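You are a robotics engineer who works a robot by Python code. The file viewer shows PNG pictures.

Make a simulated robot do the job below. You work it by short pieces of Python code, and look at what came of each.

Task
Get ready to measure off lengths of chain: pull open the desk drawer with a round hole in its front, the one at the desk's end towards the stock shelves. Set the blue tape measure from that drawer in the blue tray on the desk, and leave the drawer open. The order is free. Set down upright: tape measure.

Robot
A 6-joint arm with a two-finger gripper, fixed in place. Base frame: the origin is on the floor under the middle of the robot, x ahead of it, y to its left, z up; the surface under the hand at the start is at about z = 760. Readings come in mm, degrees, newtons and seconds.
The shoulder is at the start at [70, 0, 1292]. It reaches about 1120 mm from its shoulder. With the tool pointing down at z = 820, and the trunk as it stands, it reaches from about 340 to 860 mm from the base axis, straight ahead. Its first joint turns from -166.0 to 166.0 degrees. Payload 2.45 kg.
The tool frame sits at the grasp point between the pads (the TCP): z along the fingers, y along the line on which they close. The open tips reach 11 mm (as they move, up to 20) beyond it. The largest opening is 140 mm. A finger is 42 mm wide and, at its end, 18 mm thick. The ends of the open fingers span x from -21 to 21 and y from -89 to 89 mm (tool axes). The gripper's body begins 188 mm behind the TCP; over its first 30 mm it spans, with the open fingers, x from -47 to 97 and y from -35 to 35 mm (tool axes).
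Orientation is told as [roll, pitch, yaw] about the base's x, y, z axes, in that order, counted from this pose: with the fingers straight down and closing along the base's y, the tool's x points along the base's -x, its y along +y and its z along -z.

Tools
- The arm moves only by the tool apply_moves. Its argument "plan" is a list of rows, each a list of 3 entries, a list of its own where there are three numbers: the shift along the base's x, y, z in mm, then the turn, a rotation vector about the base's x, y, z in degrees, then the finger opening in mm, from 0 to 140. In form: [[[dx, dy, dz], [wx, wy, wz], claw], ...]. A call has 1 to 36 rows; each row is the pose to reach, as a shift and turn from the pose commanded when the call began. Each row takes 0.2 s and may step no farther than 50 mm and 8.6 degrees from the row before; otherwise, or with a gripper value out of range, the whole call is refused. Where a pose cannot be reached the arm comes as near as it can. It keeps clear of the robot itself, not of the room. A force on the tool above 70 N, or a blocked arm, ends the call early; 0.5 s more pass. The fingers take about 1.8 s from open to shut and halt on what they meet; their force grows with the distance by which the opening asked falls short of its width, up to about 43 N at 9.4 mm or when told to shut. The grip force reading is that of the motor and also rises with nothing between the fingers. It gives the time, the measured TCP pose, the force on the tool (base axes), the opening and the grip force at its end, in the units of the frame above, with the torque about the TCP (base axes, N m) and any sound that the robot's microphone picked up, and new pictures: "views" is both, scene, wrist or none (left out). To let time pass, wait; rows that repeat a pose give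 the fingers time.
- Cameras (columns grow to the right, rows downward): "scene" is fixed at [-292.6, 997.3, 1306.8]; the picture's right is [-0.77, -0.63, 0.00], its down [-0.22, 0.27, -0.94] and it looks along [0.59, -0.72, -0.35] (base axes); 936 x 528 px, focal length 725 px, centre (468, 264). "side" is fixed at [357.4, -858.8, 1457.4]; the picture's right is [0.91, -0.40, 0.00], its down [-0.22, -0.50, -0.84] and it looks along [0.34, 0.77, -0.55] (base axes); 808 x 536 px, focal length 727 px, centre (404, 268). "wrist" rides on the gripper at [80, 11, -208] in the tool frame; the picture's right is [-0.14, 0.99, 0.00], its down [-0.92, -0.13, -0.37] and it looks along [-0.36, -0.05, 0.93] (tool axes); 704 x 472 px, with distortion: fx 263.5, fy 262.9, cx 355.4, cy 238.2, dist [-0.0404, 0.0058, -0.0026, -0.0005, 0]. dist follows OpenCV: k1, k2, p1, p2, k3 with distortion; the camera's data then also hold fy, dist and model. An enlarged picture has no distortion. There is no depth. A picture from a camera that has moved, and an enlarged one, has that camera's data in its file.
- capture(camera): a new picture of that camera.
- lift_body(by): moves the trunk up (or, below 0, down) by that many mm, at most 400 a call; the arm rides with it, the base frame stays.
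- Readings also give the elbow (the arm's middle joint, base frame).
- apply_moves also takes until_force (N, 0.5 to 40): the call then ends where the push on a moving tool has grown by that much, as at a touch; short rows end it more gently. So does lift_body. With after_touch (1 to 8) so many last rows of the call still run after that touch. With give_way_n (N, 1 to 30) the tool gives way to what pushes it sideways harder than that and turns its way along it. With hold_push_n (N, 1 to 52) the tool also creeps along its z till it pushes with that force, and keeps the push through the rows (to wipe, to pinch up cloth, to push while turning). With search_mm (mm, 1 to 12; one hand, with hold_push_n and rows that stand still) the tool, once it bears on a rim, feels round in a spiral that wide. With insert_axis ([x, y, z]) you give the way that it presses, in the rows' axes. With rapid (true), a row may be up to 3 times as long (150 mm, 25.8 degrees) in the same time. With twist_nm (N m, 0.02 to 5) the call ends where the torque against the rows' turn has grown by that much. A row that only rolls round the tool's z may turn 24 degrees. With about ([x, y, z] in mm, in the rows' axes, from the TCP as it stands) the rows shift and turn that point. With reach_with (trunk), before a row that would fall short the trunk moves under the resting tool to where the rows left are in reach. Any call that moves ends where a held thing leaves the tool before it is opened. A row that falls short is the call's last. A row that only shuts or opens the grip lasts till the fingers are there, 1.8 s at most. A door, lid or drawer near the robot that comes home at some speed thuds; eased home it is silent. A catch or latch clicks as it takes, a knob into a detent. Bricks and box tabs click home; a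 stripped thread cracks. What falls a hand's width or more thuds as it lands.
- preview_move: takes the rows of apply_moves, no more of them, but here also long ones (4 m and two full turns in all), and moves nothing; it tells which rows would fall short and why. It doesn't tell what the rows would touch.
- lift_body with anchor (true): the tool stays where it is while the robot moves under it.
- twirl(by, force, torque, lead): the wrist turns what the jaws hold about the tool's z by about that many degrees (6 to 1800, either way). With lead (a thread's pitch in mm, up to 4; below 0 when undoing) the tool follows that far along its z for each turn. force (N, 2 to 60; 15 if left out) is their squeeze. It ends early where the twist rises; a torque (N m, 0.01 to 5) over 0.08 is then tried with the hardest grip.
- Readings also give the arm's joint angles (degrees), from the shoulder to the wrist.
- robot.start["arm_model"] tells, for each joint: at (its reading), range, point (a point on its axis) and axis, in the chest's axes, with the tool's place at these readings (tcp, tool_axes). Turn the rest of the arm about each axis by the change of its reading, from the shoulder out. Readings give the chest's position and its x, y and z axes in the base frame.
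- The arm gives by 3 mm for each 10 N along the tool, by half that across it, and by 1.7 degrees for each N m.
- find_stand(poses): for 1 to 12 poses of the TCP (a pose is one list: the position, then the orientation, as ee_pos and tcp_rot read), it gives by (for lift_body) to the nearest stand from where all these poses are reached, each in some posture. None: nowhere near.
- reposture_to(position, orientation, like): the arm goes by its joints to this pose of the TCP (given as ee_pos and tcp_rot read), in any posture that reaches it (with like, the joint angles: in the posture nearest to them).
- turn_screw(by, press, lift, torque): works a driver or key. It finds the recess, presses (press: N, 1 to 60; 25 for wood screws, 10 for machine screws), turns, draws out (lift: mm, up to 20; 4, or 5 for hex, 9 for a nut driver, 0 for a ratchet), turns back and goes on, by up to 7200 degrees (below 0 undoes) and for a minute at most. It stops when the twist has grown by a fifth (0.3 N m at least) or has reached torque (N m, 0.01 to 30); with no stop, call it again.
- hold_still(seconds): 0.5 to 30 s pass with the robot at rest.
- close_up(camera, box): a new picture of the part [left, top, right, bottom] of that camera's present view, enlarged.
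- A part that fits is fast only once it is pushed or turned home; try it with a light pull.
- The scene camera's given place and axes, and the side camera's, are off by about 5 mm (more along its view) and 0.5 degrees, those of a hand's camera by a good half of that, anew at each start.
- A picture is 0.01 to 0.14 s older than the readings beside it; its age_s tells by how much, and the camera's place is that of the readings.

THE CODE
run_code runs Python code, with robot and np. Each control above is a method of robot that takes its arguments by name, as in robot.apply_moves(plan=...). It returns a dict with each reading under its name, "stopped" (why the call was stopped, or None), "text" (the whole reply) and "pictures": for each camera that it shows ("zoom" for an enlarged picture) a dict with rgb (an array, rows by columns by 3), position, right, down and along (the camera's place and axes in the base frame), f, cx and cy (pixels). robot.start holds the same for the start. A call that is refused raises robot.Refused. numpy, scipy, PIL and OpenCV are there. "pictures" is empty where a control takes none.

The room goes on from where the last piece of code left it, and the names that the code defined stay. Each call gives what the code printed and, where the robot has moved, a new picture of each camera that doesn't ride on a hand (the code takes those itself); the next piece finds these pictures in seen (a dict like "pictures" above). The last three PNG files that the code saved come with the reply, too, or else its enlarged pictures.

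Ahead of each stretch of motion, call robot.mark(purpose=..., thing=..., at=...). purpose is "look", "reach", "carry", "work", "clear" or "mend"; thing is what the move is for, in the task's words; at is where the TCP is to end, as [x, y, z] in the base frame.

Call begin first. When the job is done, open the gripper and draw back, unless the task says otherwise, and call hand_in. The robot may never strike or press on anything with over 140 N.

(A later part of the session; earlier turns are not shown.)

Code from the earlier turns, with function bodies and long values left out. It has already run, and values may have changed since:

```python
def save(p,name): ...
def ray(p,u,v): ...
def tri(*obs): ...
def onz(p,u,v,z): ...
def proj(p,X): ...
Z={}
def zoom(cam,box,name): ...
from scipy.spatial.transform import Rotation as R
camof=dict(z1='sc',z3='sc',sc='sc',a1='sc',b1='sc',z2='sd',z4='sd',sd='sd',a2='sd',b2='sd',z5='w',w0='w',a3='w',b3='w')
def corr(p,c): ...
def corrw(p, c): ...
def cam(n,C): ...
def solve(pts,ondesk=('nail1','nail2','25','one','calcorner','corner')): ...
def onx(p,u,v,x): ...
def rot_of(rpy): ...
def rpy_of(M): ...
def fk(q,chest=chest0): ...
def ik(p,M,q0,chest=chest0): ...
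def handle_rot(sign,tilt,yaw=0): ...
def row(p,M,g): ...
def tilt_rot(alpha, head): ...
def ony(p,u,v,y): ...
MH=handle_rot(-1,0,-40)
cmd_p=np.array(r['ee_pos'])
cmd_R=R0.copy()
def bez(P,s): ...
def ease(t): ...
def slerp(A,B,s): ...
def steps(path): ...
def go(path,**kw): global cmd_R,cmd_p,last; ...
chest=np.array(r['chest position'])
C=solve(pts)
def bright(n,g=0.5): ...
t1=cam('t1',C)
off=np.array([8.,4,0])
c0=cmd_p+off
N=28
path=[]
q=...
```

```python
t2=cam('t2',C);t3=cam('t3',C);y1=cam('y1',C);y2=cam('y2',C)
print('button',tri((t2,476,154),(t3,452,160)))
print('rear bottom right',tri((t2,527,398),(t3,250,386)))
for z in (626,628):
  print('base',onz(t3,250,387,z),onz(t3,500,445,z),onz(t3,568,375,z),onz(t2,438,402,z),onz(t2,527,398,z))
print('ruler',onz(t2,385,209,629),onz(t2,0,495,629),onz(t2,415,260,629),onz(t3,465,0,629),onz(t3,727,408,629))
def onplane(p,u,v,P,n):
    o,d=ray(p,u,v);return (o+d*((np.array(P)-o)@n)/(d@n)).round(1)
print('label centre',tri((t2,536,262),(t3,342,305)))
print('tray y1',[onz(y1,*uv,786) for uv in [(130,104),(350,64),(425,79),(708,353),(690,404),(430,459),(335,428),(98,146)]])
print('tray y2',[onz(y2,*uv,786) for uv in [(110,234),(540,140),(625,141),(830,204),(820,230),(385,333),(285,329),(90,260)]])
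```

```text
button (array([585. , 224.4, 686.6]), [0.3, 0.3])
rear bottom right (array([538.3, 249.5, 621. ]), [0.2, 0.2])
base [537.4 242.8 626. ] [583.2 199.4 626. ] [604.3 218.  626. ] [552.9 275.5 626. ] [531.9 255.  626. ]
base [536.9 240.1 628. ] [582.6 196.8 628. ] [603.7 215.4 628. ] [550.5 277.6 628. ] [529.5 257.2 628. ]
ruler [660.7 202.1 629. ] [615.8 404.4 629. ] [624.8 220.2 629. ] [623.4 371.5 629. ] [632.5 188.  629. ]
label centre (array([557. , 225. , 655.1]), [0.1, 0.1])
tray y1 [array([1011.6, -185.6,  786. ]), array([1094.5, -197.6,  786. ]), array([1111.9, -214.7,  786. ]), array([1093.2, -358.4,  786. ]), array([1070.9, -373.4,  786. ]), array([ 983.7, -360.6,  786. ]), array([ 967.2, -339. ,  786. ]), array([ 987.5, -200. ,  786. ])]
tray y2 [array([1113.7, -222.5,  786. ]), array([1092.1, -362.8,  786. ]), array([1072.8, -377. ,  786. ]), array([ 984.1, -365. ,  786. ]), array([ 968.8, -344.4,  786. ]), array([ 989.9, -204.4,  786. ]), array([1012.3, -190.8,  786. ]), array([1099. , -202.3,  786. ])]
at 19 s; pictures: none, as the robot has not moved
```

```python
d3=cam('d3',C)
print('front',onz(d3,63,67,725),onz(d3,86,63,725),onz(d3,141,463,725),onz(d3,173,458,725),'inner',onz(d3,110,86,714),onz(d3,193,438,714))
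print('tray foot',[onz(y1,*uv,761) for uv in [(128,222),(338,472),(420,495),(635,449)]],[onz(y2,*uv,761) for uv in [(155,364),(315,421),(400,422),(780,326)]])
def handpts(p,M,g):
    L=[]
    for sgn in(-1,1):
        for z in np.linspace(-188,20,27):
            inner=g/2+(10-g/2)*max(0,-z)/175
            for x in(-21,0,21):
                for t in(0,10,20): L.append([x,sgn*(inner+t),z])
    for z in(-188,-210,-235):
        for x in(-47,0,50,100):
            for y in(-37,0,37):L.append([x,y,z])
    for z in(-260,-290,-320,-360):
        for a in np.radians(np.arange(0,360,30)):L.append([60*np.cos(a),60*np.sin(a),z])
    return p+np.array(L)@M.T
def dbox(P,lo,hi): return np.linalg.norm(np.maximum(0,np.maximum(np.array(lo)-P,P-np.array(hi))),axis=1).min()
boxes=dict(front=([327,54,610],[356,544,726]),wl=([340,518,610],[620,535,717]),wr=([340,62,610],[620,80,717]),desk=([602,-900,727],[1300,702,762]),floor=([340,62,600],[700,535,632]),chain=([635,0,760],[920,300,815]))
yy=np.linspace(-45,45,31);bar=np.c_[307.5+18*(yy/45)**2,302.5+yy,688+0*yy]
def clear(p,M,g):
    P=handpts(p,M,g);d={k:round(dbox(P,*b)) for k,b in boxes.items()}
    d['bar']=round(np.linalg.norm(P[:,None]-bar[None],axis=2).min()-4.5);return d
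MG=tilt_rot(50,-43.5);PG=np.array([569.5,238,655.5]);preG=PG-85*MG[:,2]
M1=cmd_R.copy();a=cmd_p.copy();N=22
path=[]
for i in range(1,N+1):
    s=ease(i/N)*.6+.4*i/N
    path.append((bez([a,[280,385,686],[255,410,705],[300,400,865],[440,350,810],preG],s),slerp(M1,MG,.5*ease((s-.13)/.85)+.5*np.clip((s-.13)/.85,0,1)),32+(76-32)*ease((s-.45)/.45)))
print(steps(path));q=np.array(last['joint angles'])
for p,M,g in path:
    q,e=ik(p,M,q,chest);print(p.round(0),q.round(0),round(e,1),clear(p,M,g))
print(clear(PG,MG,76))
print(robot.preview_move(plan=[row(*x) for x in path]+[row(PG,MG,76)])['text'])
```

```text
front [330.2 542.  725. ] [346.6 541.3 725. ] [329.3  57.3 725. ] [346.3  54.4 725. ] inner [359.3 518.8 714. ] [358.9  81.4 714. ]
tray foot [array([ 994.6, -212.9,  761. ]), array([ 977.7, -335.2,  761. ]), array([ 993.5, -352.9,  761. ]), array([1067.1, -363.7,  761. ])] [array([1078. , -204.2,  761. ]), array([1008.4, -195.8,  761. ]), array([ 990.8, -209. ,  761. ]), array([ 973.8, -333.2,  761. ])]
(np.float64(28.5), np.float64(8.0))
[296. 311. 690.] [-85. 109.   0.  45. -41. 110.  73.] 0.0 {'front': 3, 'wl': 108, 'wr': 210, 'desk': 278, 'floor': 27, 'chain': 313, 'bar': 9}
[293. 322. 690.] [-85. 111.   0.  41. -41. 112.  72.] 0.0 {'front': 5, 'wl': 108, 'wr': 220, 'desk': 280, 'floor': 29, 'chain': 316, 'bar': 10}
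[290. 334. 691.] [-85. 113.   0.  36. -42. 115.  69.] 0.0 {'front': 8, 'wl': 111, 'wr': 233, 'desk': 283, 'floor': 31, 'chain': 319, 'bar': 9}
[287. 346. 693.] [-86. 112.   0.  35. -41. 115.  69.] 5.8 {'front': 12, 'wl': 114, 'wr': 245, 'desk': 287, 'floor': 35, 'chain': 324, 'bar': 7}
[284. 357. 697.] [-86. 111.   0.  35. -41. 115.  71.] 8.1 {'front': 14, 'wl': 110, 'wr': 256, 'desk': 290, 'floor': 40, 'chain': 328, 'bar': 10}
[282. 367. 704.] [-86. 110.   0.  34. -40. 115.  73.] 7.5 {'front': 14, 'wl': 103, 'wr': 266, 'desk': 292, 'floor': 46, 'chain': 332, 'bar': 16}
[282. 376. 714.] [-86. 108.   0.  34. -39. 115.  77.] 3.6 {'front': 13, 'wl': 96, 'wr': 273, 'desk': 291, 'floor': 55, 'chain': 334, 'bar': 24}
[284. 382. 726.] [-85. 105.   0.  37. -38. 113.  82.] 0.0 {'front': 9, 'wl': 87, 'wr': 278, 'desk': 286, 'floor': 66, 'chain': 333, 'bar': 32}
[290. 386. 740.] [-84.  99.   0.  45. -36. 109.  89.] 0.0 {'front': 2, 'wl': 78, 'wr': 281, 'desk': 278, 'floor': 78, 'chain': 326, 'bar': 36}
[299. 388. 754.] [-83.  93.   0.  53. -35. 103.  97.] 0.0 {'front': 1, 'wl': 77, 'wr': 280, 'desk': 266, 'floor': 86, 'chain': 315, 'bar': 41}
[312. 386. 768.] [-82.  87.   0.  61. -35.  98. 104.] 0.0 {'front': 7, 'wl': 83, 'wr': 278, 'desk': 251, 'floor': 93, 'chain': 300, 'bar': 45}
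[328. 382. 780.] [-80.  82.   0.  68. -36.  92. 112.] 0.0 {'front': 6, 'wl': 93, 'wr': 272, 'desk': 232, 'floor': 100, 'chain': 280, 'bar': 55}
[348. 376. 788.] [-78.  77.   0.  75. -38.  86. 119.] 0.0 {'front': 15, 'wl': 96, 'wr': 263, 'desk': 209, 'floor': 108, 'chain': 258, 'bar': 69}
[370. 367. 792.] [-76.  73.   0.  80. -40.  80. 126.] 0.0 {'front': 37, 'wl': 104, 'wr': 252, 'desk': 183, 'floor': 112, 'chain': 231, 'bar': 85}
[394. 357. 791.] [-74.  70.   0.  85. -43.  74. 133.] 0.0 {'front': 53, 'wl': 113, 'wr': 239, 'desk': 155, 'floor': 113, 'chain': 203, 'bar': 98}
[419. 346. 786.] [-71.  68.   0.  89. -47.  69. 140.] 0.0 {'front': 54, 'wl': 104, 'wr': 225, 'desk': 128, 'floor': 111, 'chain': 174, 'bar': 106}
[443. 334. 776.] [-69.  67.   0.  92. -51.  64. 146.] 0.0 {'front': 58, 'wl': 91, 'wr': 208, 'desk': 101, 'floor': 104, 'chain': 146, 'bar': 105}
[465. 322. 763.] [-66.  68.   0.  95. -56.  61. 152.] 0.0 {'front': 64, 'wl': 83, 'wr': 189, 'desk': 77, 'floor': 95, 'chain': 119, 'bar': 110}
[484. 310. 748.] [-64.  68.   0.  96. -60.  58. 157.] 0.0 {'front': 61, 'wl': 79, 'wr': 173, 'desk': 57, 'floor': 83, 'chain': 97, 'bar': 116}
[500. 299. 734.] [-62.  69.   0.  96. -64.  56. 161.] 0.0 {'front': 51, 'wl': 76, 'wr': 159, 'desk': 41, 'floor': 71, 'chain': 81, 'bar': 108}
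[513. 290. 721.] [-60.  71.   0.  97. -67.  54. 164.] 0.0 {'front': 39, 'wl': 75, 'wr': 148, 'desk': 28, 'floor': 60, 'chain': 72, 'bar': 93}
[522. 283. 710.] [-59.  72.   0.  96. -69.  54. 165.] 0.0 {'front': 28, 'wl': 74, 'wr': 141, 'desk': 23, 'floor': 49, 'chain': 70, 'bar': 82}
{'front': 12, 'wl': 86, 'wr': 96, 'desk': 28, 'floor': 0, 'chain': 75, 'bar': 59}
would fall short: row 4, 5, 6, 7, 8 (row 4: joint 5 at its end (1 is at the shoulder); short by 11.0 mm and 0.0 degrees; another posture of the arm reaches the last pose; with reach_with the robot looks for a place from which the rows are in reach)
at 19 s; pictures: scene, side
```

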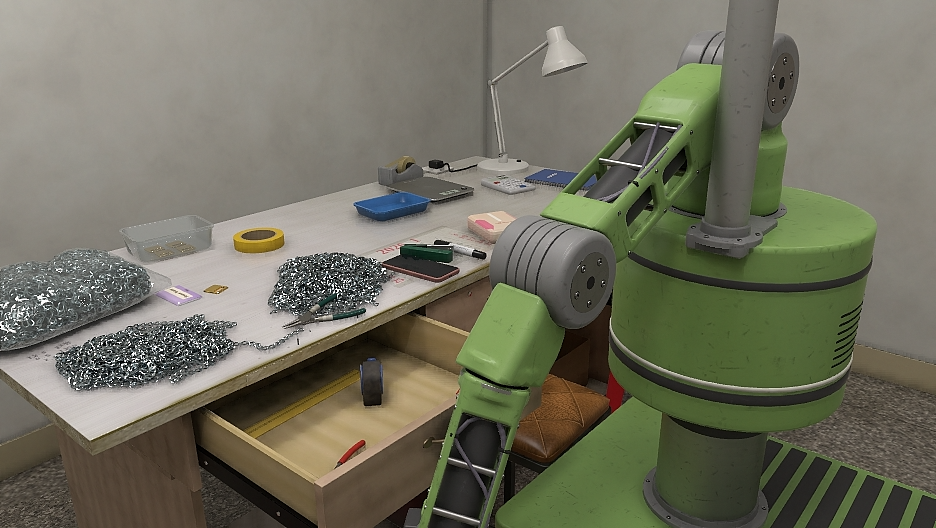

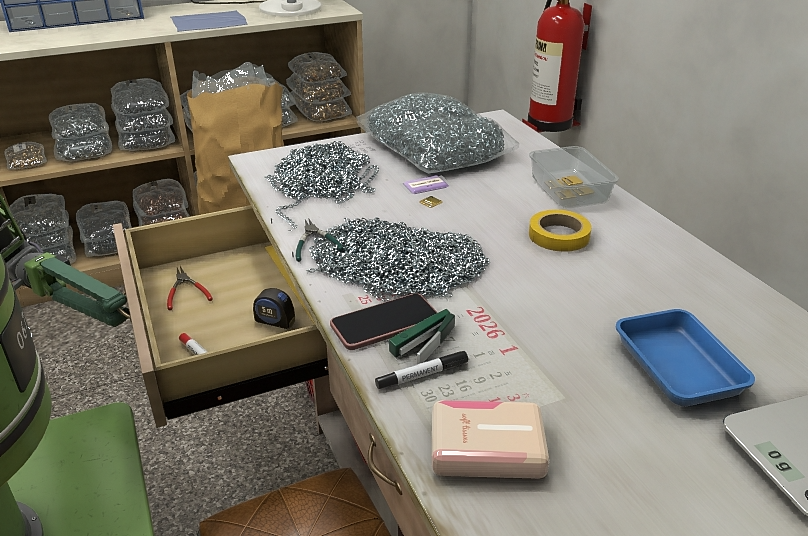

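```python
def hpr(head,pitch,roll):
    # pitch below level; roll 0 = fingers closing vertically as on the handle, +-90 = closing level
    return R.from_euler('z',head,degrees=True).as_matrix()@R.from_euler('y',pitch,degrees=True).as_matrix()@R.from_euler('x',roll,degrees=True).as_matrix()@handle_rot(-1,0)
boxes['floor']=([340,62,600],[700,535,623]);boxes['front']=([329,54,610],[359,544,726])
MG=hpr(-43.5,40,-90);print(MG.round(2))
PG=np.array([570.5,237,657.5]);preG=PG-85*MG[:,2]
h0=np.degrees(np.arctan2(cmd_R[1,2],cmd_R[0,2]));a=cmd_p.copy();N=24
def soft(t): return .5*ease(t)+.5*np.clip(t,0,1)
path=[]
for i in range(1,N+1):
    t=i/N;s=ease(t)*.4+.6*t
    M=hpr(h0-5*np.sin(np.pi*min(1,t/.7))+(-43.5-h0)*ease((t-.4)/.6),40*soft(t/.75),-90*soft((t-.25)/.75))
    path.append((bez([a,[265,375,686],[235,375,730],[300,370,885],[440,350,810],preG],s),M,40+(76-40)*ease((t-.5)/.4)))
print(steps(path));q=np.array(last['joint angles'])
for p,M,g in path:
    q,e=ik(p,M,q,chest);print(p.round(0),q.round(0),round(e,1),clear(p,M,g))
print(clear(PG,MG,76))
print(robot.preview_move(plan=[row(*x) for x in path]+[row(PG,MG,76)])['text'])
for hd in (-22,-25,-30):
    MT=hpr(hd,40,-90);qq=q.copy();L=[]
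    for s in np.linspace(0,1,10):
        p=bez([PG,[490,290,760],[500,250,1020],[980,-230,920],[1040,-268,799]],s);M=slerp(MG,MT,s);L.append(row(p,M,26))
        qq,e=ik(p,M,qq,chest)
        if hd==-25 or s==1:print(hd,p.round(0),qq.round(0),round(e,1))
    print(robot.preview_move(plan=[row(*x) for x in path]+L)['text'])
```

```text
[[ 0.47 -0.69  0.56]
 [-0.44 -0.73 -0.53]
 [ 0.77 -0.   -0.64]]
(np.float64(25.5), np.float64(8.1))
[293. 312. 690.] [-85. 108.   0.  46. -39. 109.  74.] 0.0 {'front': 7, 'wl': 107, 'wr': 210, 'desk': 280, 'floor': 33, 'chain': 314, 'bar': 13}
[288. 321. 691.] [-85. 108.   0.  45. -38. 109.  73.] 0.0 {'front': 12, 'wl': 107, 'wr': 220, 'desk': 284, 'floor': 36, 'chain': 319, 'bar': 13}
[284. 330. 693.] [-85. 107.   0.  44. -37. 109.  73.] 0.0 {'front': 16, 'wl': 108, 'wr': 229, 'desk': 289, 'floor': 41, 'chain': 324, 'bar': 12}
[279. 339. 696.] [-85. 105.   0.  45. -36. 108.  73.] 0.0 {'front': 20, 'wl': 110, 'wr': 237, 'desk': 293, 'floor': 47, 'chain': 328, 'bar': 12}
[275. 346. 702.] [-85. 102.   0.  48. -34. 106.  73.] 0.0 {'front': 24, 'wl': 113, 'wr': 245, 'desk': 296, 'floor': 54, 'chain': 332, 'bar': 15}
[272. 353. 710.] [-85.  99.   0.  51. -33. 104.  74.] 0.0 {'front': 27, 'wl': 116, 'wr': 251, 'desk': 299, 'floor': 62, 'chain': 334, 'bar': 19}
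[271. 358. 720.] [-85.  95.   0.  55. -32. 101.  71.] 0.0 {'front': 29, 'wl': 116, 'wr': 256, 'desk': 297, 'floor': 71, 'chain': 333, 'bar': 25}
[272. 361. 731.] [-85.  91.   0.  60. -31.  97.  68.] 0.0 {'front': 30, 'wl': 116, 'wr': 260, 'desk': 294, 'floor': 80, 'chain': 330, 'bar': 31}
[275. 364. 744.] [-84.  87.   0.  65. -31.  94.  64.] 0.0 {'front': 33, 'wl': 117, 'wr': 263, 'desk': 288, 'floor': 90, 'chain': 325, 'bar': 37}
[281. 365. 757.] [-83.  83.   0.  69. -31.  91.  59.] 0.0 {'front': 30, 'wl': 119, 'wr': 265, 'desk': 279, 'floor': 99, 'chain': 316, 'bar': 41}
[291. 365. 770.] [-82.  79.   0.  74. -32.  87.  54.] 0.0 {'front': 27, 'wl': 122, 'wr': 267, 'desk': 268, 'floor': 108, 'chain': 305, 'bar': 46}
[303. 364. 782.] [-81.  75.   0.  79. -33.  83.  47.] 0.0 {'front': 26, 'wl': 127, 'wr': 267, 'desk': 255, 'floor': 116, 'chain': 291, 'bar': 50}
[318. 362. 792.] [-80.  72.   0.  83. -35.  79.  41.] 0.0 {'front': 24, 'wl': 132, 'wr': 265, 'desk': 238, 'floor': 123, 'chain': 274, 'bar': 55}
[336. 359. 799.] [-78.  68.   0.  87. -37.  75.  34.] 0.0 {'front': 24, 'wl': 138, 'wr': 259, 'desk': 220, 'floor': 128, 'chain': 255, 'bar': 59}
[355. 354. 803.] [-77.  66.   0.  91. -40.  72.  27.] 0.0 {'front': 27, 'wl': 145, 'wr': 250, 'desk': 199, 'floor': 131, 'chain': 235, 'bar': 62}
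[377. 349. 802.] [-75.  64.   0.  94. -43.  68.  20.] 0.0 {'front': 28, 'wl': 152, 'wr': 241, 'desk': 176, 'floor': 131, 'chain': 213, 'bar': 66}
[399. 343. 799.] [-73.  63.   0.  96. -47.  64.  14.] 0.0 {'front': 27, 'wl': 159, 'wr': 230, 'desk': 152, 'floor': 128, 'chain': 188, 'bar': 73}
[421. 335. 791.] [-70.  63.   0.  98. -50.  61.   7.] 0.0 {'front': 33, 'wl': 162, 'wr': 217, 'desk': 129, 'floor': 123, 'chain': 161, 'bar': 82}
[442. 327. 781.] [-68.  64.   0.  98. -54.  59.   2.] 0.0 {'front': 42, 'wl': 157, 'wr': 203, 'desk': 105, 'floor': 115, 'chain': 136, 'bar': 93}
[462. 319. 768.] [-66.  65.   0.  98. -57.  58.  -3.] 0.0 {'front': 52, 'wl': 152, 'wr': 188, 'desk': 80, 'floor': 105, 'chain': 114, 'bar': 103}
[481. 309. 754.] [-64.  67.   0.  98. -61.  56.  -7.] 0.0 {'front': 62, 'wl': 140, 'wr': 174, 'desk': 59, 'floor': 94, 'chain': 94, 'bar': 111}
[498. 300. 739.] [-62.  68.   0.  97. -64.  55. -10.] 0.0 {'front': 69, 'wl': 130, 'wr': 161, 'desk': 42, 'floor': 82, 'chain': 78, 'bar': 118}
[512. 291. 725.] [-60.  70.   0.  97. -66.  54. -13.] 0.0 {'front': 74, 'wl': 123, 'wr': 150, 'desk': 29, 'floor': 71, 'chain': 69, 'bar': 122}
[523. 282. 712.] [-59.  72.   0.  96. -69.  54. -15.] 0.0 {'front': 72, 'wl': 120, 'wr': 140, 'desk': 21, 'floor': 60, 'chain': 68, 'bar': 117}
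{'front': 56, 'wl': 120, 'wr': 95, 'desk': 26, 'floor': 6, 'chain': 72, 'bar': 102}
would fall short: row 5, 6, 7, 8, 9, 10, 11, 12, 13, 14, 15, 16, 17, 18 (row 5: the arm would meet the robot's body; short by 11.0 mm and 2.0 degrees; another posture of the arm reaches the last pose; with reach_with the robot looks for a place from which the rows are in reach)
-22 [1040. -268.  799.] [  13.   86.    0.   36.  -41.   10. -134.] 0.0
would fall short: row 5, 6, 7, 8, 9, 10, 11, 12, 13, 14, 15, 16, 17, 18 (row 5: the arm would meet the robot's body; short by 11.0 mm and 2.0 degrees; another posture of the arm reaches the last pose; with reach_with the robot looks for a place from which the rows are in reach)
-25 [570. 237. 658.] [-52.  79.   0.  92. -77.  51. -12.] 0.0
-25 [543. 252. 712.] [-55.  71.   0. 100. -76.  52. -11.] 0.0
-25 [539. 244. 775.] [-55.  62.   0. 109. -78.  51. -12.] 0.0
-25 [564. 209. 833.] [-50.  53.   0. 116. -84.  50. -14.] 0.0
-25 [618. 147. 878.] [-40.  46.   0. 121. -94.  48. -17.] 0.0
-25 [699.  62. 904.] [ -25.   44.    0.  119. -107.   43.  -21.] 0.0
-25 [796. -38. 907.] [ -10.   47.    0.  109. -118.   35.  -28.] 0.0
-25 [ 898. -139.  888.] [   2.   56.    0.   90. -121.   24.  -38.] 0.0
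-25 [ 987. -223.  849.] [   9.   70.    0.   64. -102.   14.  -65.] 0.0
-25 [1040. -268.  799.] [  12.   87.    0.   35.  -47.   13. -125.] 0.0
would fall short: row 5, 6, 7, 8, 9, 10, 11, 12, 13, 14, 15, 16, 17, 18 (row 5: the arm would meet the robot's body; short by 11.0 mm and 2.0 degrees; another posture of the arm reaches the last pose; with reach_with the robot looks for a place from which the rows are in reach)
-30 [1040. -268.  799.] [  11.   89.    0.   30.  -51.   19. -118.] 0.0
would fall short: row 5, 6, 7, 8, 9, 10, 11, 12, 13, 14, 15, 16, 17, 18 (row 5: the arm would meet the robot's body; short by 11.0 mm and 2.0 degrees; another posture of the arm reaches the last pose; with reach_with the robot looks for a place from which the rows are in reach)
at 19 s; pictures: scene, side
```

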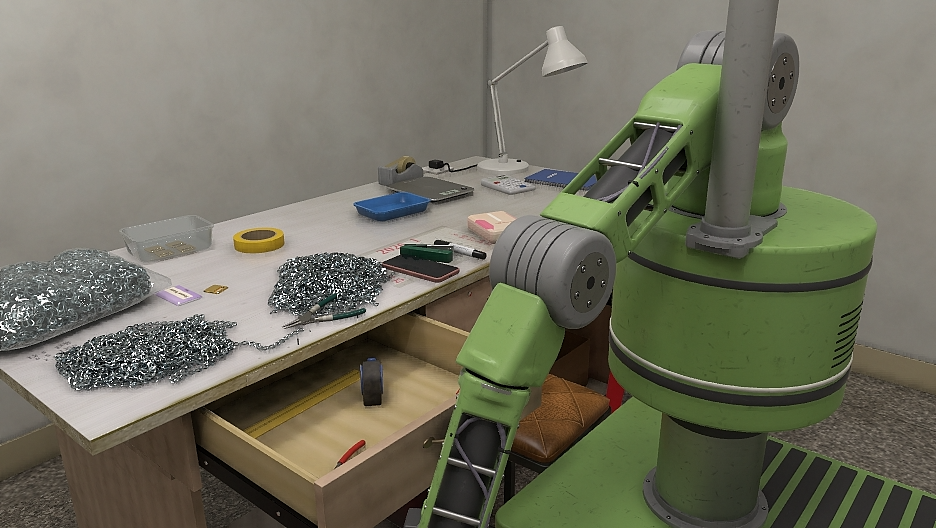

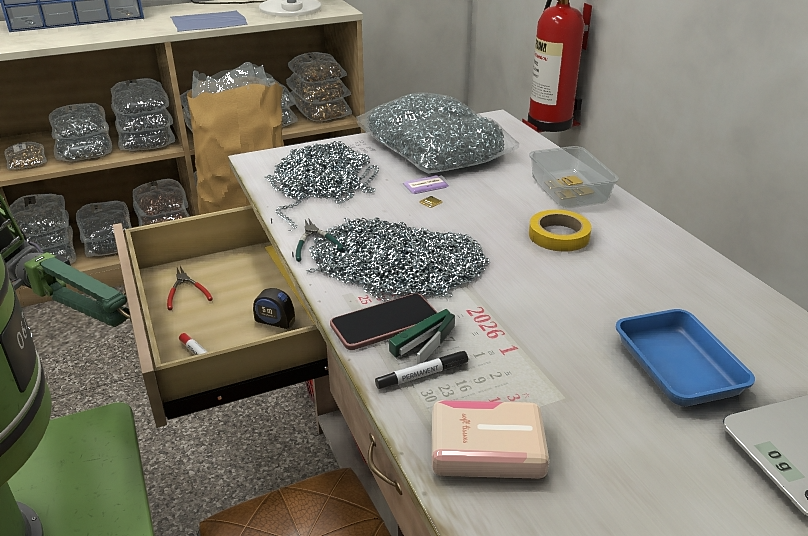

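```python
def mk(sw):
    path=[]
    for i in range(1,N+1):
        t=i/N;s=ease(t)*.4+.6*t
        M=hpr(h0-sw*np.sin(np.pi*min(1,t/.8))+(-43.5-h0)*ease((t-.45)/.55),40*soft(t/.75),-90*soft((t-.25)/.75))
        path.append((bez([a,[268,375,686],[245,378,730],[305,370,885],[440,350,810],preG],s),M,40+(76-40)*ease((t-.5)/.4)))
    return path
N=25
for sw in (7,9,11):
    path=mk(sw);print(sw,steps(path),robot.preview_move(plan=[row(*x) for x in path]+[row(PG,MG,76)])['text'][:200])
path=mk(9);q=np.array(last['joint angles'])
for p,M,g in path:
    q,e=ik(p,M,q,chest);print(p.round(0),q.round(0),round(e,1),clear(p,M,g))
```

```text
7 (np.float64(24.1), np.float64(7.8)) every row is in reach
9 (np.float64(24.1), np.float64(8.1)) every row is in reach
11 (np.float64(24.1), np.float64(8.3)) every row is in reach
[294. 312. 690.] [-84. 108.   0.  45. -39. 110.  74.] 0.0 {'front': 6, 'wl': 105, 'wr': 210, 'desk': 279, 'floor': 32, 'chain': 314, 'bar': 13}
[290. 321. 691.] [-84. 108.   0.  43. -38. 110.  73.] 0.0 {'front': 10, 'wl': 103, 'wr': 219, 'desk': 283, 'floor': 35, 'chain': 318, 'bar': 13}
[286. 329. 692.] [-84. 107.   0.  42. -37. 110.  72.] 0.0 {'front': 14, 'wl': 102, 'wr': 228, 'desk': 287, 'floor': 40, 'chain': 322, 'bar': 13}
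[282. 338. 696.] [-84. 106.   0.  42. -35. 110.  72.] 0.0 {'front': 18, 'wl': 101, 'wr': 236, 'desk': 290, 'floor': 45, 'chain': 326, 'bar': 11}
[278. 345. 701.] [-84. 104.   0.  44. -34. 108.  72.] 0.0 {'front': 21, 'wl': 102, 'wr': 244, 'desk': 293, 'floor': 51, 'chain': 329, 'bar': 12}
[276. 352. 708.] [-84. 101.   0.  47. -32. 106.  73.] 0.0 {'front': 24, 'wl': 103, 'wr': 250, 'desk': 295, 'floor': 58, 'chain': 331, 'bar': 15}
[275. 357. 717.] [-83.  98.   0.  50. -31. 104.  72.] 0.0 {'front': 25, 'wl': 104, 'wr': 255, 'desk': 295, 'floor': 66, 'chain': 330, 'bar': 20}
[276. 361. 727.] [-83.  94.   0.  55. -30. 101.  69.] 0.0 {'front': 26, 'wl': 104, 'wr': 259, 'desk': 292, 'floor': 74, 'chain': 328, 'bar': 26}
[279. 364. 739.] [-82.  90.   0.  59. -30.  98.  65.] 0.0 {'front': 29, 'wl': 105, 'wr': 262, 'desk': 286, 'floor': 83, 'chain': 323, 'bar': 31}
[284. 366. 752.] [-82.  86.   0.  64. -29.  95.  61.] 0.0 {'front': 27, 'wl': 106, 'wr': 264, 'desk': 279, 'floor': 93, 'chain': 315, 'bar': 36}
[292. 367. 765.] [-81.  82.   0.  68. -30.  91.  56.] 0.0 {'front': 23, 'wl': 110, 'wr': 266, 'desk': 269, 'floor': 102, 'chain': 305, 'bar': 40}
[302. 366. 777.] [-80.  78.   0.  73. -30.  88.  50.] 0.0 {'front': 22, 'wl': 114, 'wr': 267, 'desk': 257, 'floor': 111, 'chain': 293, 'bar': 46}
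[315. 364. 787.] [-78.  75.   0.  77. -31.  84.  44.] 0.0 {'front': 21, 'wl': 120, 'wr': 267, 'desk': 243, 'floor': 118, 'chain': 278, 'bar': 51}
[330. 362. 796.] [-77.  72.   0.  81. -33.  81.  37.] 0.0 {'front': 22, 'wl': 127, 'wr': 265, 'desk': 226, 'floor': 125, 'chain': 261, 'bar': 56}
[347. 358. 801.] [-76.  69.   0.  85. -35.  77.  31.] 0.0 {'front': 26, 'wl': 134, 'wr': 259, 'desk': 208, 'floor': 129, 'chain': 242, 'bar': 61}
[366. 353. 803.] [-74.  67.   0.  88. -38.  73.  24.] 0.0 {'front': 28, 'wl': 141, 'wr': 251, 'desk': 187, 'floor': 131, 'chain': 222, 'bar': 64}
[386. 348. 802.] [-73.  65.   0.  91. -41.  69.  17.] 0.0 {'front': 28, 'wl': 149, 'wr': 241, 'desk': 165, 'floor': 131, 'chain': 202, 'bar': 69}
[407. 341. 797.] [-71.  64.   0.  94. -45.  65.  11.] 0.0 {'front': 28, 'wl': 157, 'wr': 229, 'desk': 142, 'floor': 127, 'chain': 178, 'bar': 76}
[427. 334. 789.] [-69.  64.   0.  96. -49.  62.   5.] 0.0 {'front': 36, 'wl': 161, 'wr': 215, 'desk': 121, 'floor': 121, 'chain': 153, 'bar': 85}
[447. 326. 778.] [-67.  64.   0.  98. -54.  59.   1.] 0.0 {'front': 45, 'wl': 156, 'wr': 200, 'desk': 99, 'floor': 113, 'chain': 130, 'bar': 95}
[466. 317. 766.] [-65.  66.   0.  98. -57.  58.  -4.] 0.0 {'front': 55, 'wl': 150, 'wr': 186, 'desk': 76, 'floor': 103, 'chain': 109, 'bar': 105}
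[484. 308. 752.] [-64.  67.   0.  98. -61.  56.  -7.] 0.0 {'front': 63, 'wl': 138, 'wr': 173, 'desk': 56, 'floor': 93, 'chain': 91, 'bar': 112}
[499. 299. 738.] [-62.  69.   0.  97. -64.  55. -10.] 0.0 {'front': 70, 'wl': 129, 'wr': 160, 'desk': 41, 'floor': 81, 'chain': 77, 'bar': 118}
[512. 290. 725.] [-60.  70.   0.  97. -67.  54. -13.] 0.0 {'front': 74, 'wl': 123, 'wr': 149, 'desk': 28, 'floor': 71, 'chain': 69, 'bar': 122}
[523. 282. 712.] [-59.  72.   0.  96. -69.  54. -15.] 0.0 {'front': 72, 'wl': 120, 'wr': 140, 'desk': 21, 'floor': 60, 'chain': 68, 'bar': 117}
at 19 s; pictures: scene, side
```

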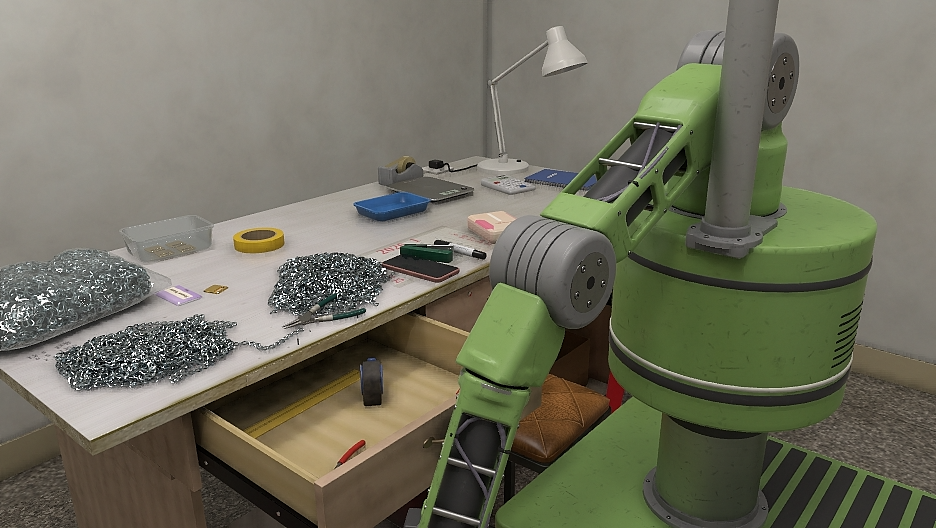

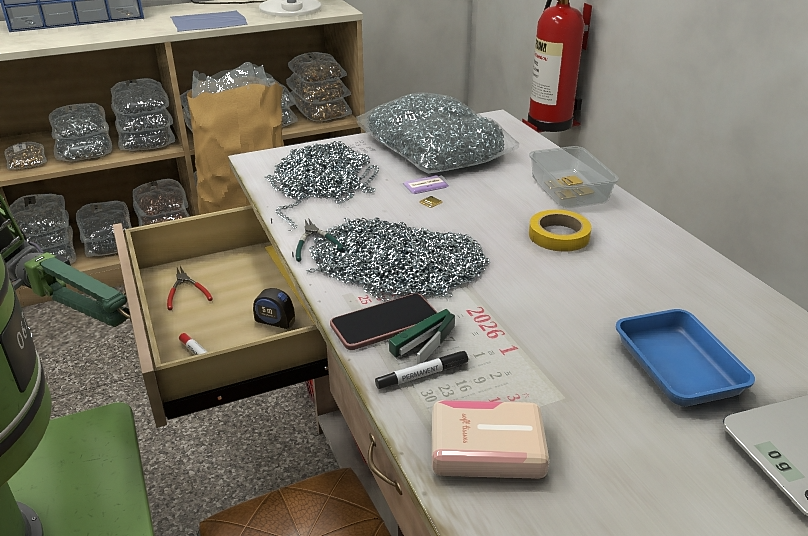

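```python
path=mk(8)
robot.mark(purpose='clear',thing='handle of the desk drawer with the round hole',at=cmd_p.round(0).tolist())
r=go([(cmd_p,cmd_R,40)])
assert r['gripper_width']>35
robot.mark(purpose='reach',thing='blue tape measure',at=PG.tolist())
r=go(path,views='wrist');Z['w3']=r['pictures']['wrist'];save(Z['w3'],'w3.png')
zoom('wrist',[265,125,445,305],'t4');bright('t4',.6);zoom('side',[130,200,350,400],'d4');camof.update(w3='w',t4='w',d4='sd')
```

```text
time: 21.2
ee_pos: [300.9, 303.2, 688.4]
tcp_rot: [-91.7, 0.9, 33.1]
force: [0.9, -0.3, 0.0]
mean force: [-0.06, 0.57, -0.46]
moment: [-0.01, -0.01, 0.02]
gripper_width: 39.7
finger_force: 0.0
joint angles: [-84.3, 109.8, 0.0, 45.7, -41.9, 110.3, 73.1]
elbow: [107.4, 376.7, 1011.8]
joints allow a turn about the tool's z of: [90.0, -240.0]
trunk travel left (down, up): [-2.0, 228.0]
chest position: [40.4, -0.1, 1191.8]
chest axes: [[1.0, 0.0, 0.0], [0.0, 1.0, 0.0], [0.0, 0.0, 1.0]]
time: 26.7
ee_pos: [526.4, 283.7, 711.3]
tcp_rot: [0.1, 50.0, 136.6]
force: [-0.3, 0.7, -0.5]
moment: [-0.01, 0.0, 0.02]
gripper_width: 77.0
finger_force: 0.0
joint angles: [-58.4, 71.9, 0.0, 95.4, -68.4, 53.7, -15.5]
elbow: [285.5, 349.5, 1283.4]
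joints allow a turn about the tool's z of: [180.0, -150.0]
trunk travel left (down, up): [-2.0, 228.0]
chest position: [40.2, -0.0, 1191.8]
chest axes: [[1.0, 0.0, 0.0002], [0.0, 1.0, -0.0001], [-0.0002, 0.0001, 1.0]]
at 27 s; pictures: scene, side, w3.png, t4.png, d4.png
```

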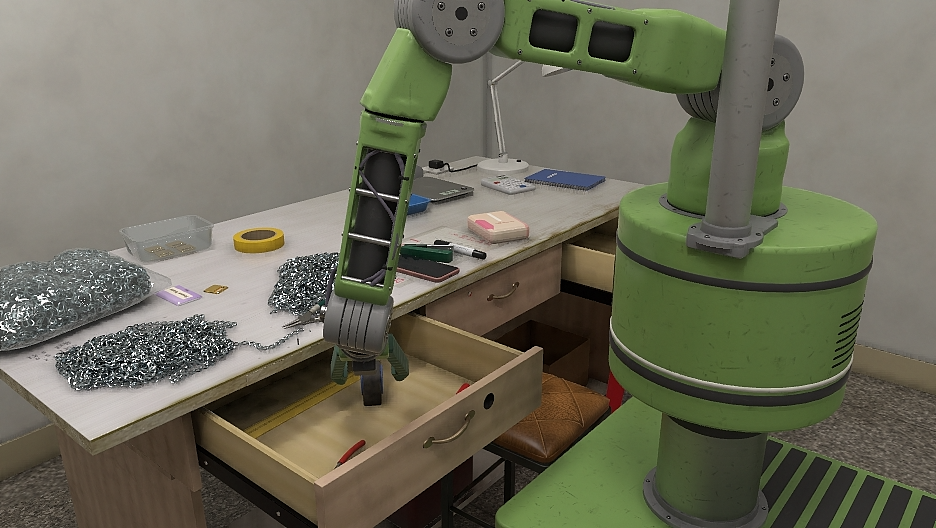

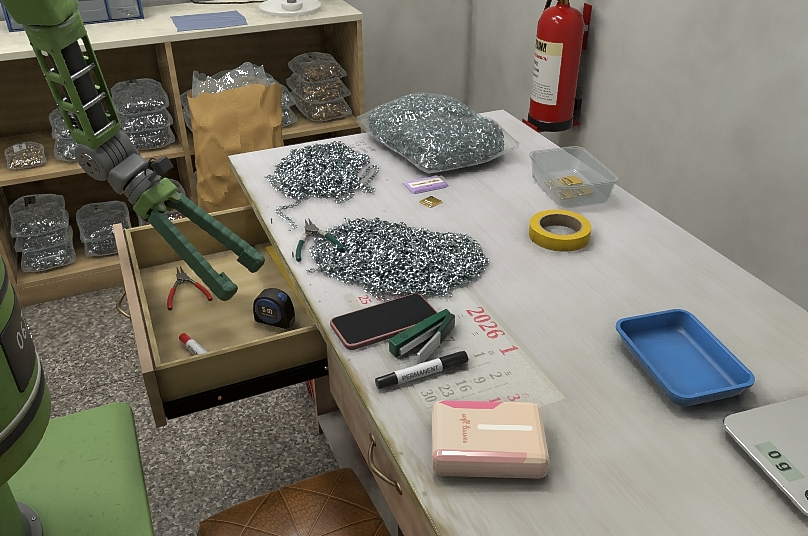

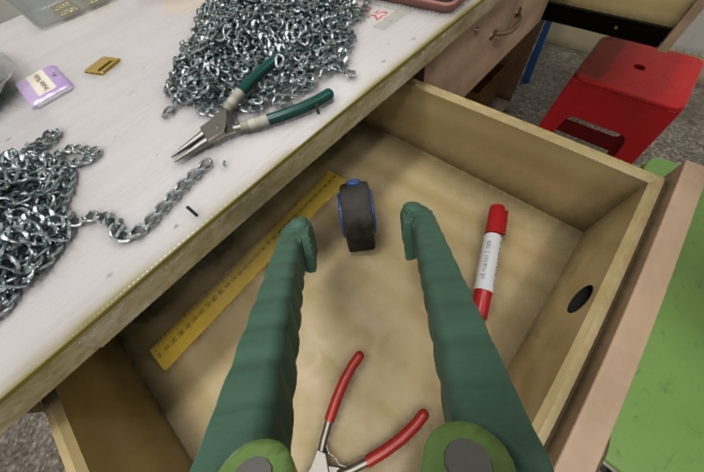

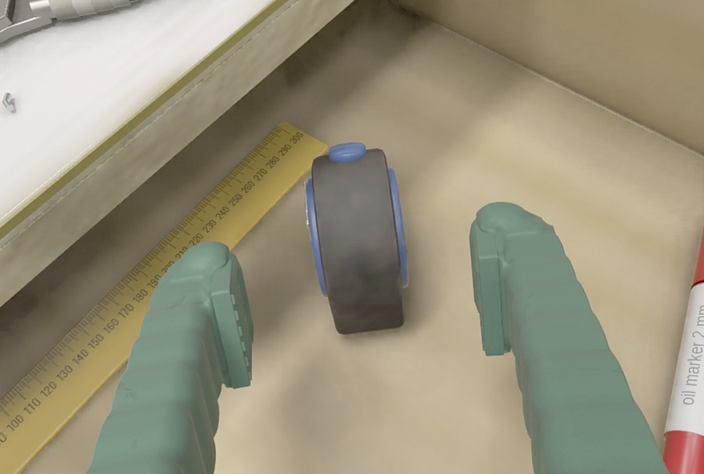

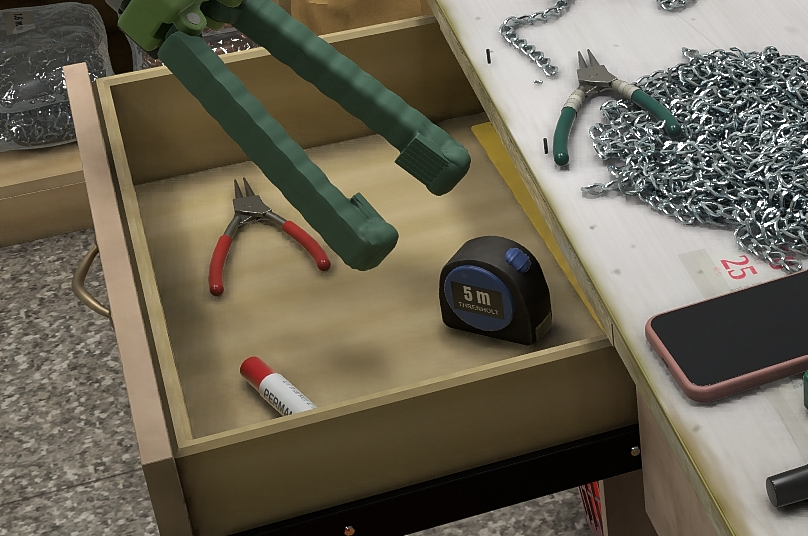

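```python
t4=cam('t4',C)
print(cmd_p, last['ee_pos'])
n=-MG[:,1]
for uv,z in [((371,331),621),((348,152),686),((355,205),689),((310,225),660),((403,215),660)]:
    P=onz(t4,*uv,z);print(P,((P-PG)@n).round(1))
print(tri((t4,348,153),(t3,458,168)),tri((t4,402,325),(t3,250,386),(t2,527,398)),tri((t4,284,122),(t2,385,209)))
```

```text
[523.26813448 281.8213668  712.13694682] [526.4, 283.7, 711.3]
[547.6 261.2 621. ] 1.8
[584.6 224.1 686. ] 0.3
[562.9 244.2 689. ] -0.0
[587.9 250.4 660. ] 21.7
[558.4 221.7 660. ] -19.4
(array([585.7, 223.7, 684.6]), [0.5, 0.5]) (array([538.3, 249.7, 621. ]), [0.2, 0.3, 0.3]) (array([669.8, 193.5, 622. ]), [0.8, 0.8])
at 27 s; pictures: none, as the robot has not moved
```

```python
cmd_p=np.array(last['ee_pos']);cmd_R=rot_of(last['tcp_rot'])
PG=PG+0.8*n
robot.mark(purpose='reach',thing='blue tape measure',at=PG.round(1).tolist())
a=cmd_p.copy();N=7
r=go([(a+(PG-a)*ease(i/N),MG,76-12*min(1,i/4)) for i in range(1,N+1)])
assert not r['stopped'] and np.linalg.norm(r['force'])<5
r=go([(PG,MG,24)],views='wrist');grip=r
zoom('wrist',[265,125,445,305],'t5');bright('t5',.6);zoom('side',[230,275,320,340],'t6');bright('t6',.6);camof.update(t5='w',t6='sd')
```

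```text
time: 28.4
ee_pos: [569.4, 236.6, 659.3]
tcp_rot: [0.2, 50.0, 136.6]
force: [-0.1, -0.6, -0.7]
moment: [0.01, 0.02, 0.03]
gripper_width: 63.4
finger_force: 0.0
joint angles: [-51.5, 78.4, 0.0, 92.1, -77.0, 51.5, -12.3]
elbow: [329.9, 326.8, 1238.8]
joints allow a turn about the tool's z of: [180.0, -160.0]
trunk travel left (down, up): [-2.0, 228.0]
chest position: [40.4, -0.2, 1191.8]
chest axes: [[1.0, 0.0, 0.0], [0.0, 1.0, 0.0001], [0.0, -0.0001, 1.0]]
time: 30.6
ee_pos: [569.4, 236.7, 659.1]
tcp_rot: [0.2, 50.0, 136.6]
force: [-0.1, -0.1, -0.1]
mean force: [0.08, 0.09, -0.11]
moment: [0.01, -0.04, -0.01]
gripper_width: 32.0
finger_force: 26.1
joint angles: [-51.5, 78.4, 0.0, 92.2, -77.1, 51.5, -12.2]
elbow: [329.9, 326.8, 1238.8]
joints allow a turn about the tool's z of: [180.0, -160.0]
trunk travel left (down, up): [-2.0, 228.0]
chest position: [40.4, -0.1, 1191.8]
chest axes: [[1.0, 0.0, 0.0], [0.0, 1.0, 0.0], [0.0, 0.0, 1.0]]
at 31 s; pictures: scene, side, t5.png, t6.png
```

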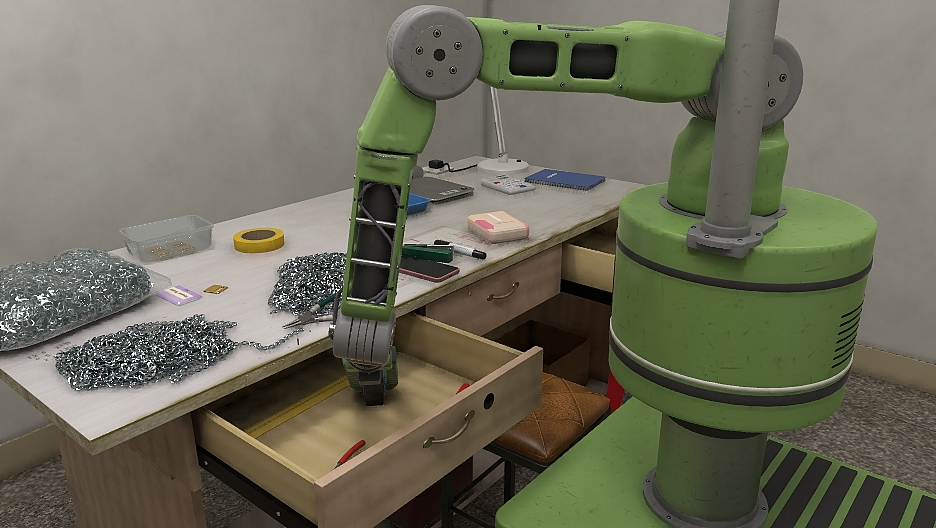

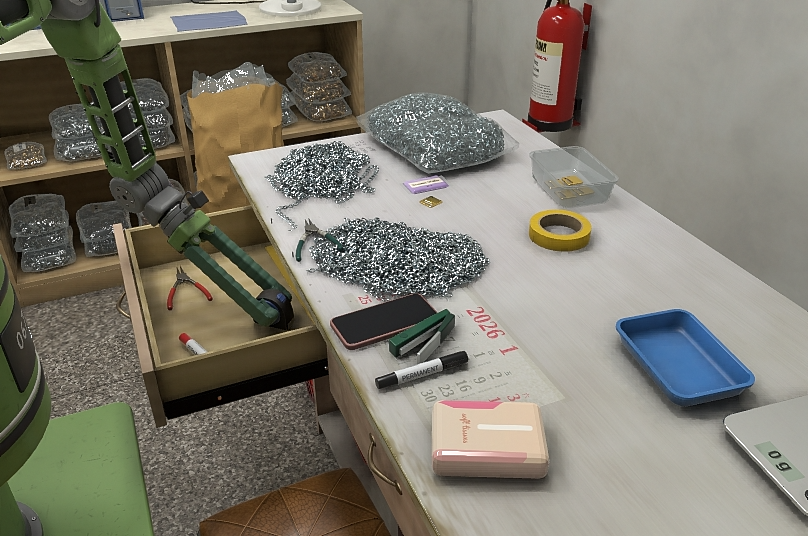

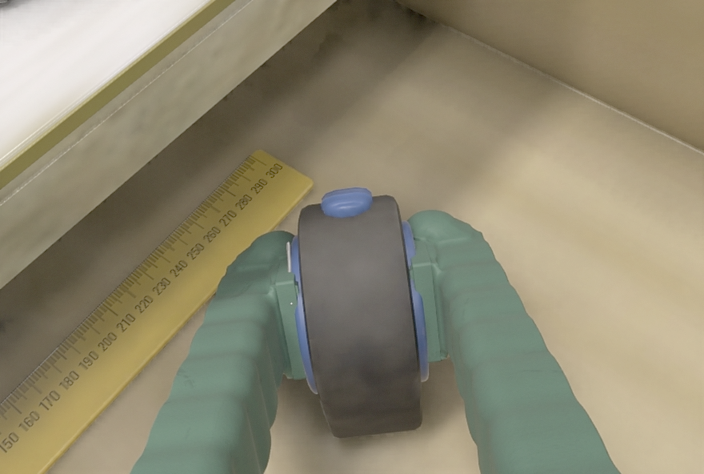

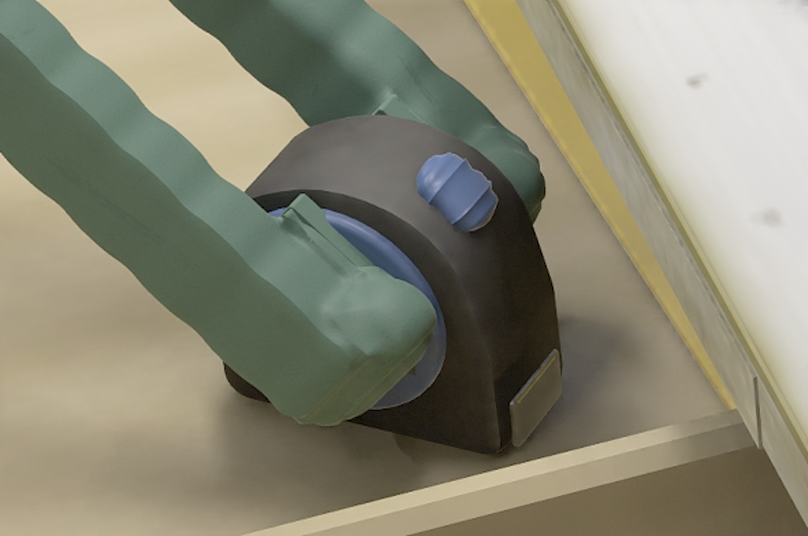

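```python
MT=hpr(-28,40,-90);PT=np.array([1039,-268,800.]);preT=PT+[0,0,28]
hv=np.array([np.cos(np.radians(-43.5)),np.sin(np.radians(-43.5)),0])
tape_local=np.array([u*hv+v*n+[0,0,w] for u in(-35,0,39) for v in(-17,17) for w in(-38,0,32)])@MG
boxes.update(tissue=([630,-400,760],[790,-250,800]),stapler=([620,-180,760],[800,40,800]),scale=([940,-640,760],[1200,-390,785]),traynear=([965,-360,760],[1000,-190,788]))
N=30;path=[]
for i in range(1,N+1):
    t=i/N;s=ease(t)*.85+.15*t
    path.append((bez([PG,[530,262,730],[465,280,930],[720,30,965],[1030,-262,915],preT],s),hpr(-43.5+15.5*ease((s-.15)/.85),40,-90),24))
print(steps(path));q=np.array(last['joint angles'])
for p,M,g in path:
    q,e=ik(p,M,q,chest);P=np.r_[handpts(p,M,34),p+tape_local@M.T]
    print(p.round(0),q.round(0),round(e,1),{k:round(dbox(P,*boxes[k])) for k in('front','desk','chain','tissue','traynear')})
print(robot.preview_move(plan=[row(*x) for x in path]+[row(PT-[0,0,6],MT,24)])['text'])
```

```text
(np.float64(61.4), np.float64(1.3))
[569. 239. 660.] [-52.  78.   0.  92. -77.  52. -12.] 0.0 {'front': 57, 'desk': 32, 'chain': 72, 'tissue': 457, 'traynear': 548}
[567. 240. 666.] [-52.  77.   0.  93. -77.  52. -12.] 0.0 {'front': 58, 'desk': 29, 'chain': 69, 'tissue': 458, 'traynear': 550}
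[563. 242. 673.] [-53.  76.   0.  94. -76.  52. -12.] 0.0 {'front': 61, 'desk': 22, 'chain': 63, 'tissue': 459, 'traynear': 553}
[558. 244. 684.] [-53.  75.   0.  95. -76.  52. -12.] 0.0 {'front': 64, 'desk': 12, 'chain': 57, 'tissue': 460, 'traynear': 557}
[553. 246. 697.] [-54.  73.   0.  97. -75.  52. -12.] 0.0 {'front': 70, 'desk': 9, 'chain': 52, 'tissue': 461, 'traynear': 561}
[549. 247. 714.] [-54.  71.   0.  99. -74.  52. -13.] 0.0 {'front': 82, 'desk': 12, 'chain': 49, 'tissue': 461, 'traynear': 564}
[545. 247. 733.] [-54.  68.   0. 101. -74.  52. -13.] 0.0 {'front': 98, 'desk': 11, 'chain': 50, 'tissue': 460, 'traynear': 567}
[543. 244. 754.] [-54.  65.   0. 104. -74.  52. -14.] 0.0 {'front': 117, 'desk': 12, 'chain': 46, 'tissue': 456, 'traynear': 566}
[545. 237. 777.] [-54.  62.   0. 107. -74.  52. -14.] 0.0 {'front': 138, 'desk': 17, 'chain': 44, 'tissue': 450, 'traynear': 560}
[551. 227. 800.] [-53.  59.   0. 109. -75.  52. -15.] 0.0 {'front': 157, 'desk': 11, 'chain': 38, 'tissue': 438, 'traynear': 548}
[561. 211. 823.] [-51.  55.   0. 112. -77.  52. -16.] 0.0 {'front': 175, 'desk': 23, 'chain': 30, 'tissue': 421, 'traynear': 529}
[578. 190. 845.] [-47.  52.   0. 115. -81.  51. -17.] 0.0 {'front': 199, 'desk': 45, 'chain': 16, 'tissue': 400, 'traynear': 503}
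[601. 164. 865.] [-43.  49.   0. 117. -85.  50. -18.] 0.0 {'front': 228, 'desk': 65, 'chain': 12, 'tissue': 374, 'traynear': 469}
[630. 132. 882.] [-38.  47.   0. 118. -90.  48. -20.] 0.0 {'front': 261, 'desk': 82, 'chain': 29, 'tissue': 346, 'traynear': 428}
[664.  96. 896.] [-32.  45.   0. 119. -96.  46. -22.] 0.0 {'front': 293, 'desk': 96, 'chain': 43, 'tissue': 314, 'traynear': 381}
[703.  56. 906.] [ -25.   44.    0.  117. -102.   43.  -24.] 0.0 {'front': 321, 'desk': 106, 'chain': 53, 'tissue': 278, 'traynear': 329}
[745.  14. 912.] [ -18.   45.    0.  114. -107.   40.  -27.] 0.0 {'front': 350, 'desk': 112, 'chain': 59, 'tissue': 239, 'traynear': 273}
[789. -29. 914.] [ -12.   46.    0.  109. -111.   36.  -31.] 0.0 {'front': 380, 'desk': 114, 'chain': 61, 'tissue': 201, 'traynear': 216}
[832. -72. 913.] [  -6.   49.    0.  103. -114.   32.  -35.] 0.0 {'front': 410, 'desk': 113, 'chain': 71, 'tissue': 170, 'traynear': 162}
[ 874. -112.  909.] [  -2.   52.    0.   95. -114.   27.  -40.] 0.0 {'front': 437, 'desk': 109, 'chain': 97, 'tissue': 148, 'traynear': 115}
[ 912. -149.  902.] [   2.   56.    0.   87. -112.   23.  -47.] 0.0 {'front': 461, 'desk': 102, 'chain': 127, 'tissue': 145, 'traynear': 81}
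[ 946. -181.  894.] [   5.   61.    0.   78. -107.   20.  -56.] 0.0 {'front': 480, 'desk': 94, 'chain': 155, 'tissue': 148, 'traynear': 68}
[ 975. -208.  884.] [  7.  65.   0.  69. -98.  17. -67.] 0.0 {'front': 496, 'desk': 84, 'chain': 176, 'tissue': 159, 'traynear': 58}
[ 997. -230.  873.] [  9.  70.   0.  61. -86.  15. -81.] 0.0 {'front': 510, 'desk': 73, 'chain': 183, 'tissue': 168, 'traynear': 47}
[1014. -245.  863.] [ 10.  74.   0.  54. -75.  15. -94.] 0.0 {'front': 520, 'desk': 63, 'chain': 186, 'tissue': 167, 'traynear': 37}
[1026. -256.  853.] [  11.   77.    0.   48.  -65.   15. -105.] 0.0 {'front': 525, 'desk': 53, 'chain': 187, 'tissue': 159, 'traynear': 27}
[1033. -263.  844.] [  11.   80.    0.   43.  -58.   15. -112.] 0.0 {'front': 527, 'desk': 44, 'chain': 187, 'tissue': 152, 'traynear': 18}
[1037. -266.  837.] [  11.   82.    0.   40.  -54.   16. -116.] 0.0 {'front': 527, 'desk': 37, 'chain': 185, 'tissue': 147, 'traynear': 11}
[1038. -268.  831.] [  11.   83.    0.   38.  -52.   16. -118.] 0.0 {'front': 526, 'desk': 31, 'chain': 184, 'tissue': 143, 'traynear': 5}
[1039. -268.  828.] [  11.   84.    0.   37.  -52.   16. -118.] 0.0 {'front': 524, 'desk': 28, 'chain': 182, 'tissue': 141, 'traynear': 2}
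every row is in reach
at 31 s; pictures: scene, side
```

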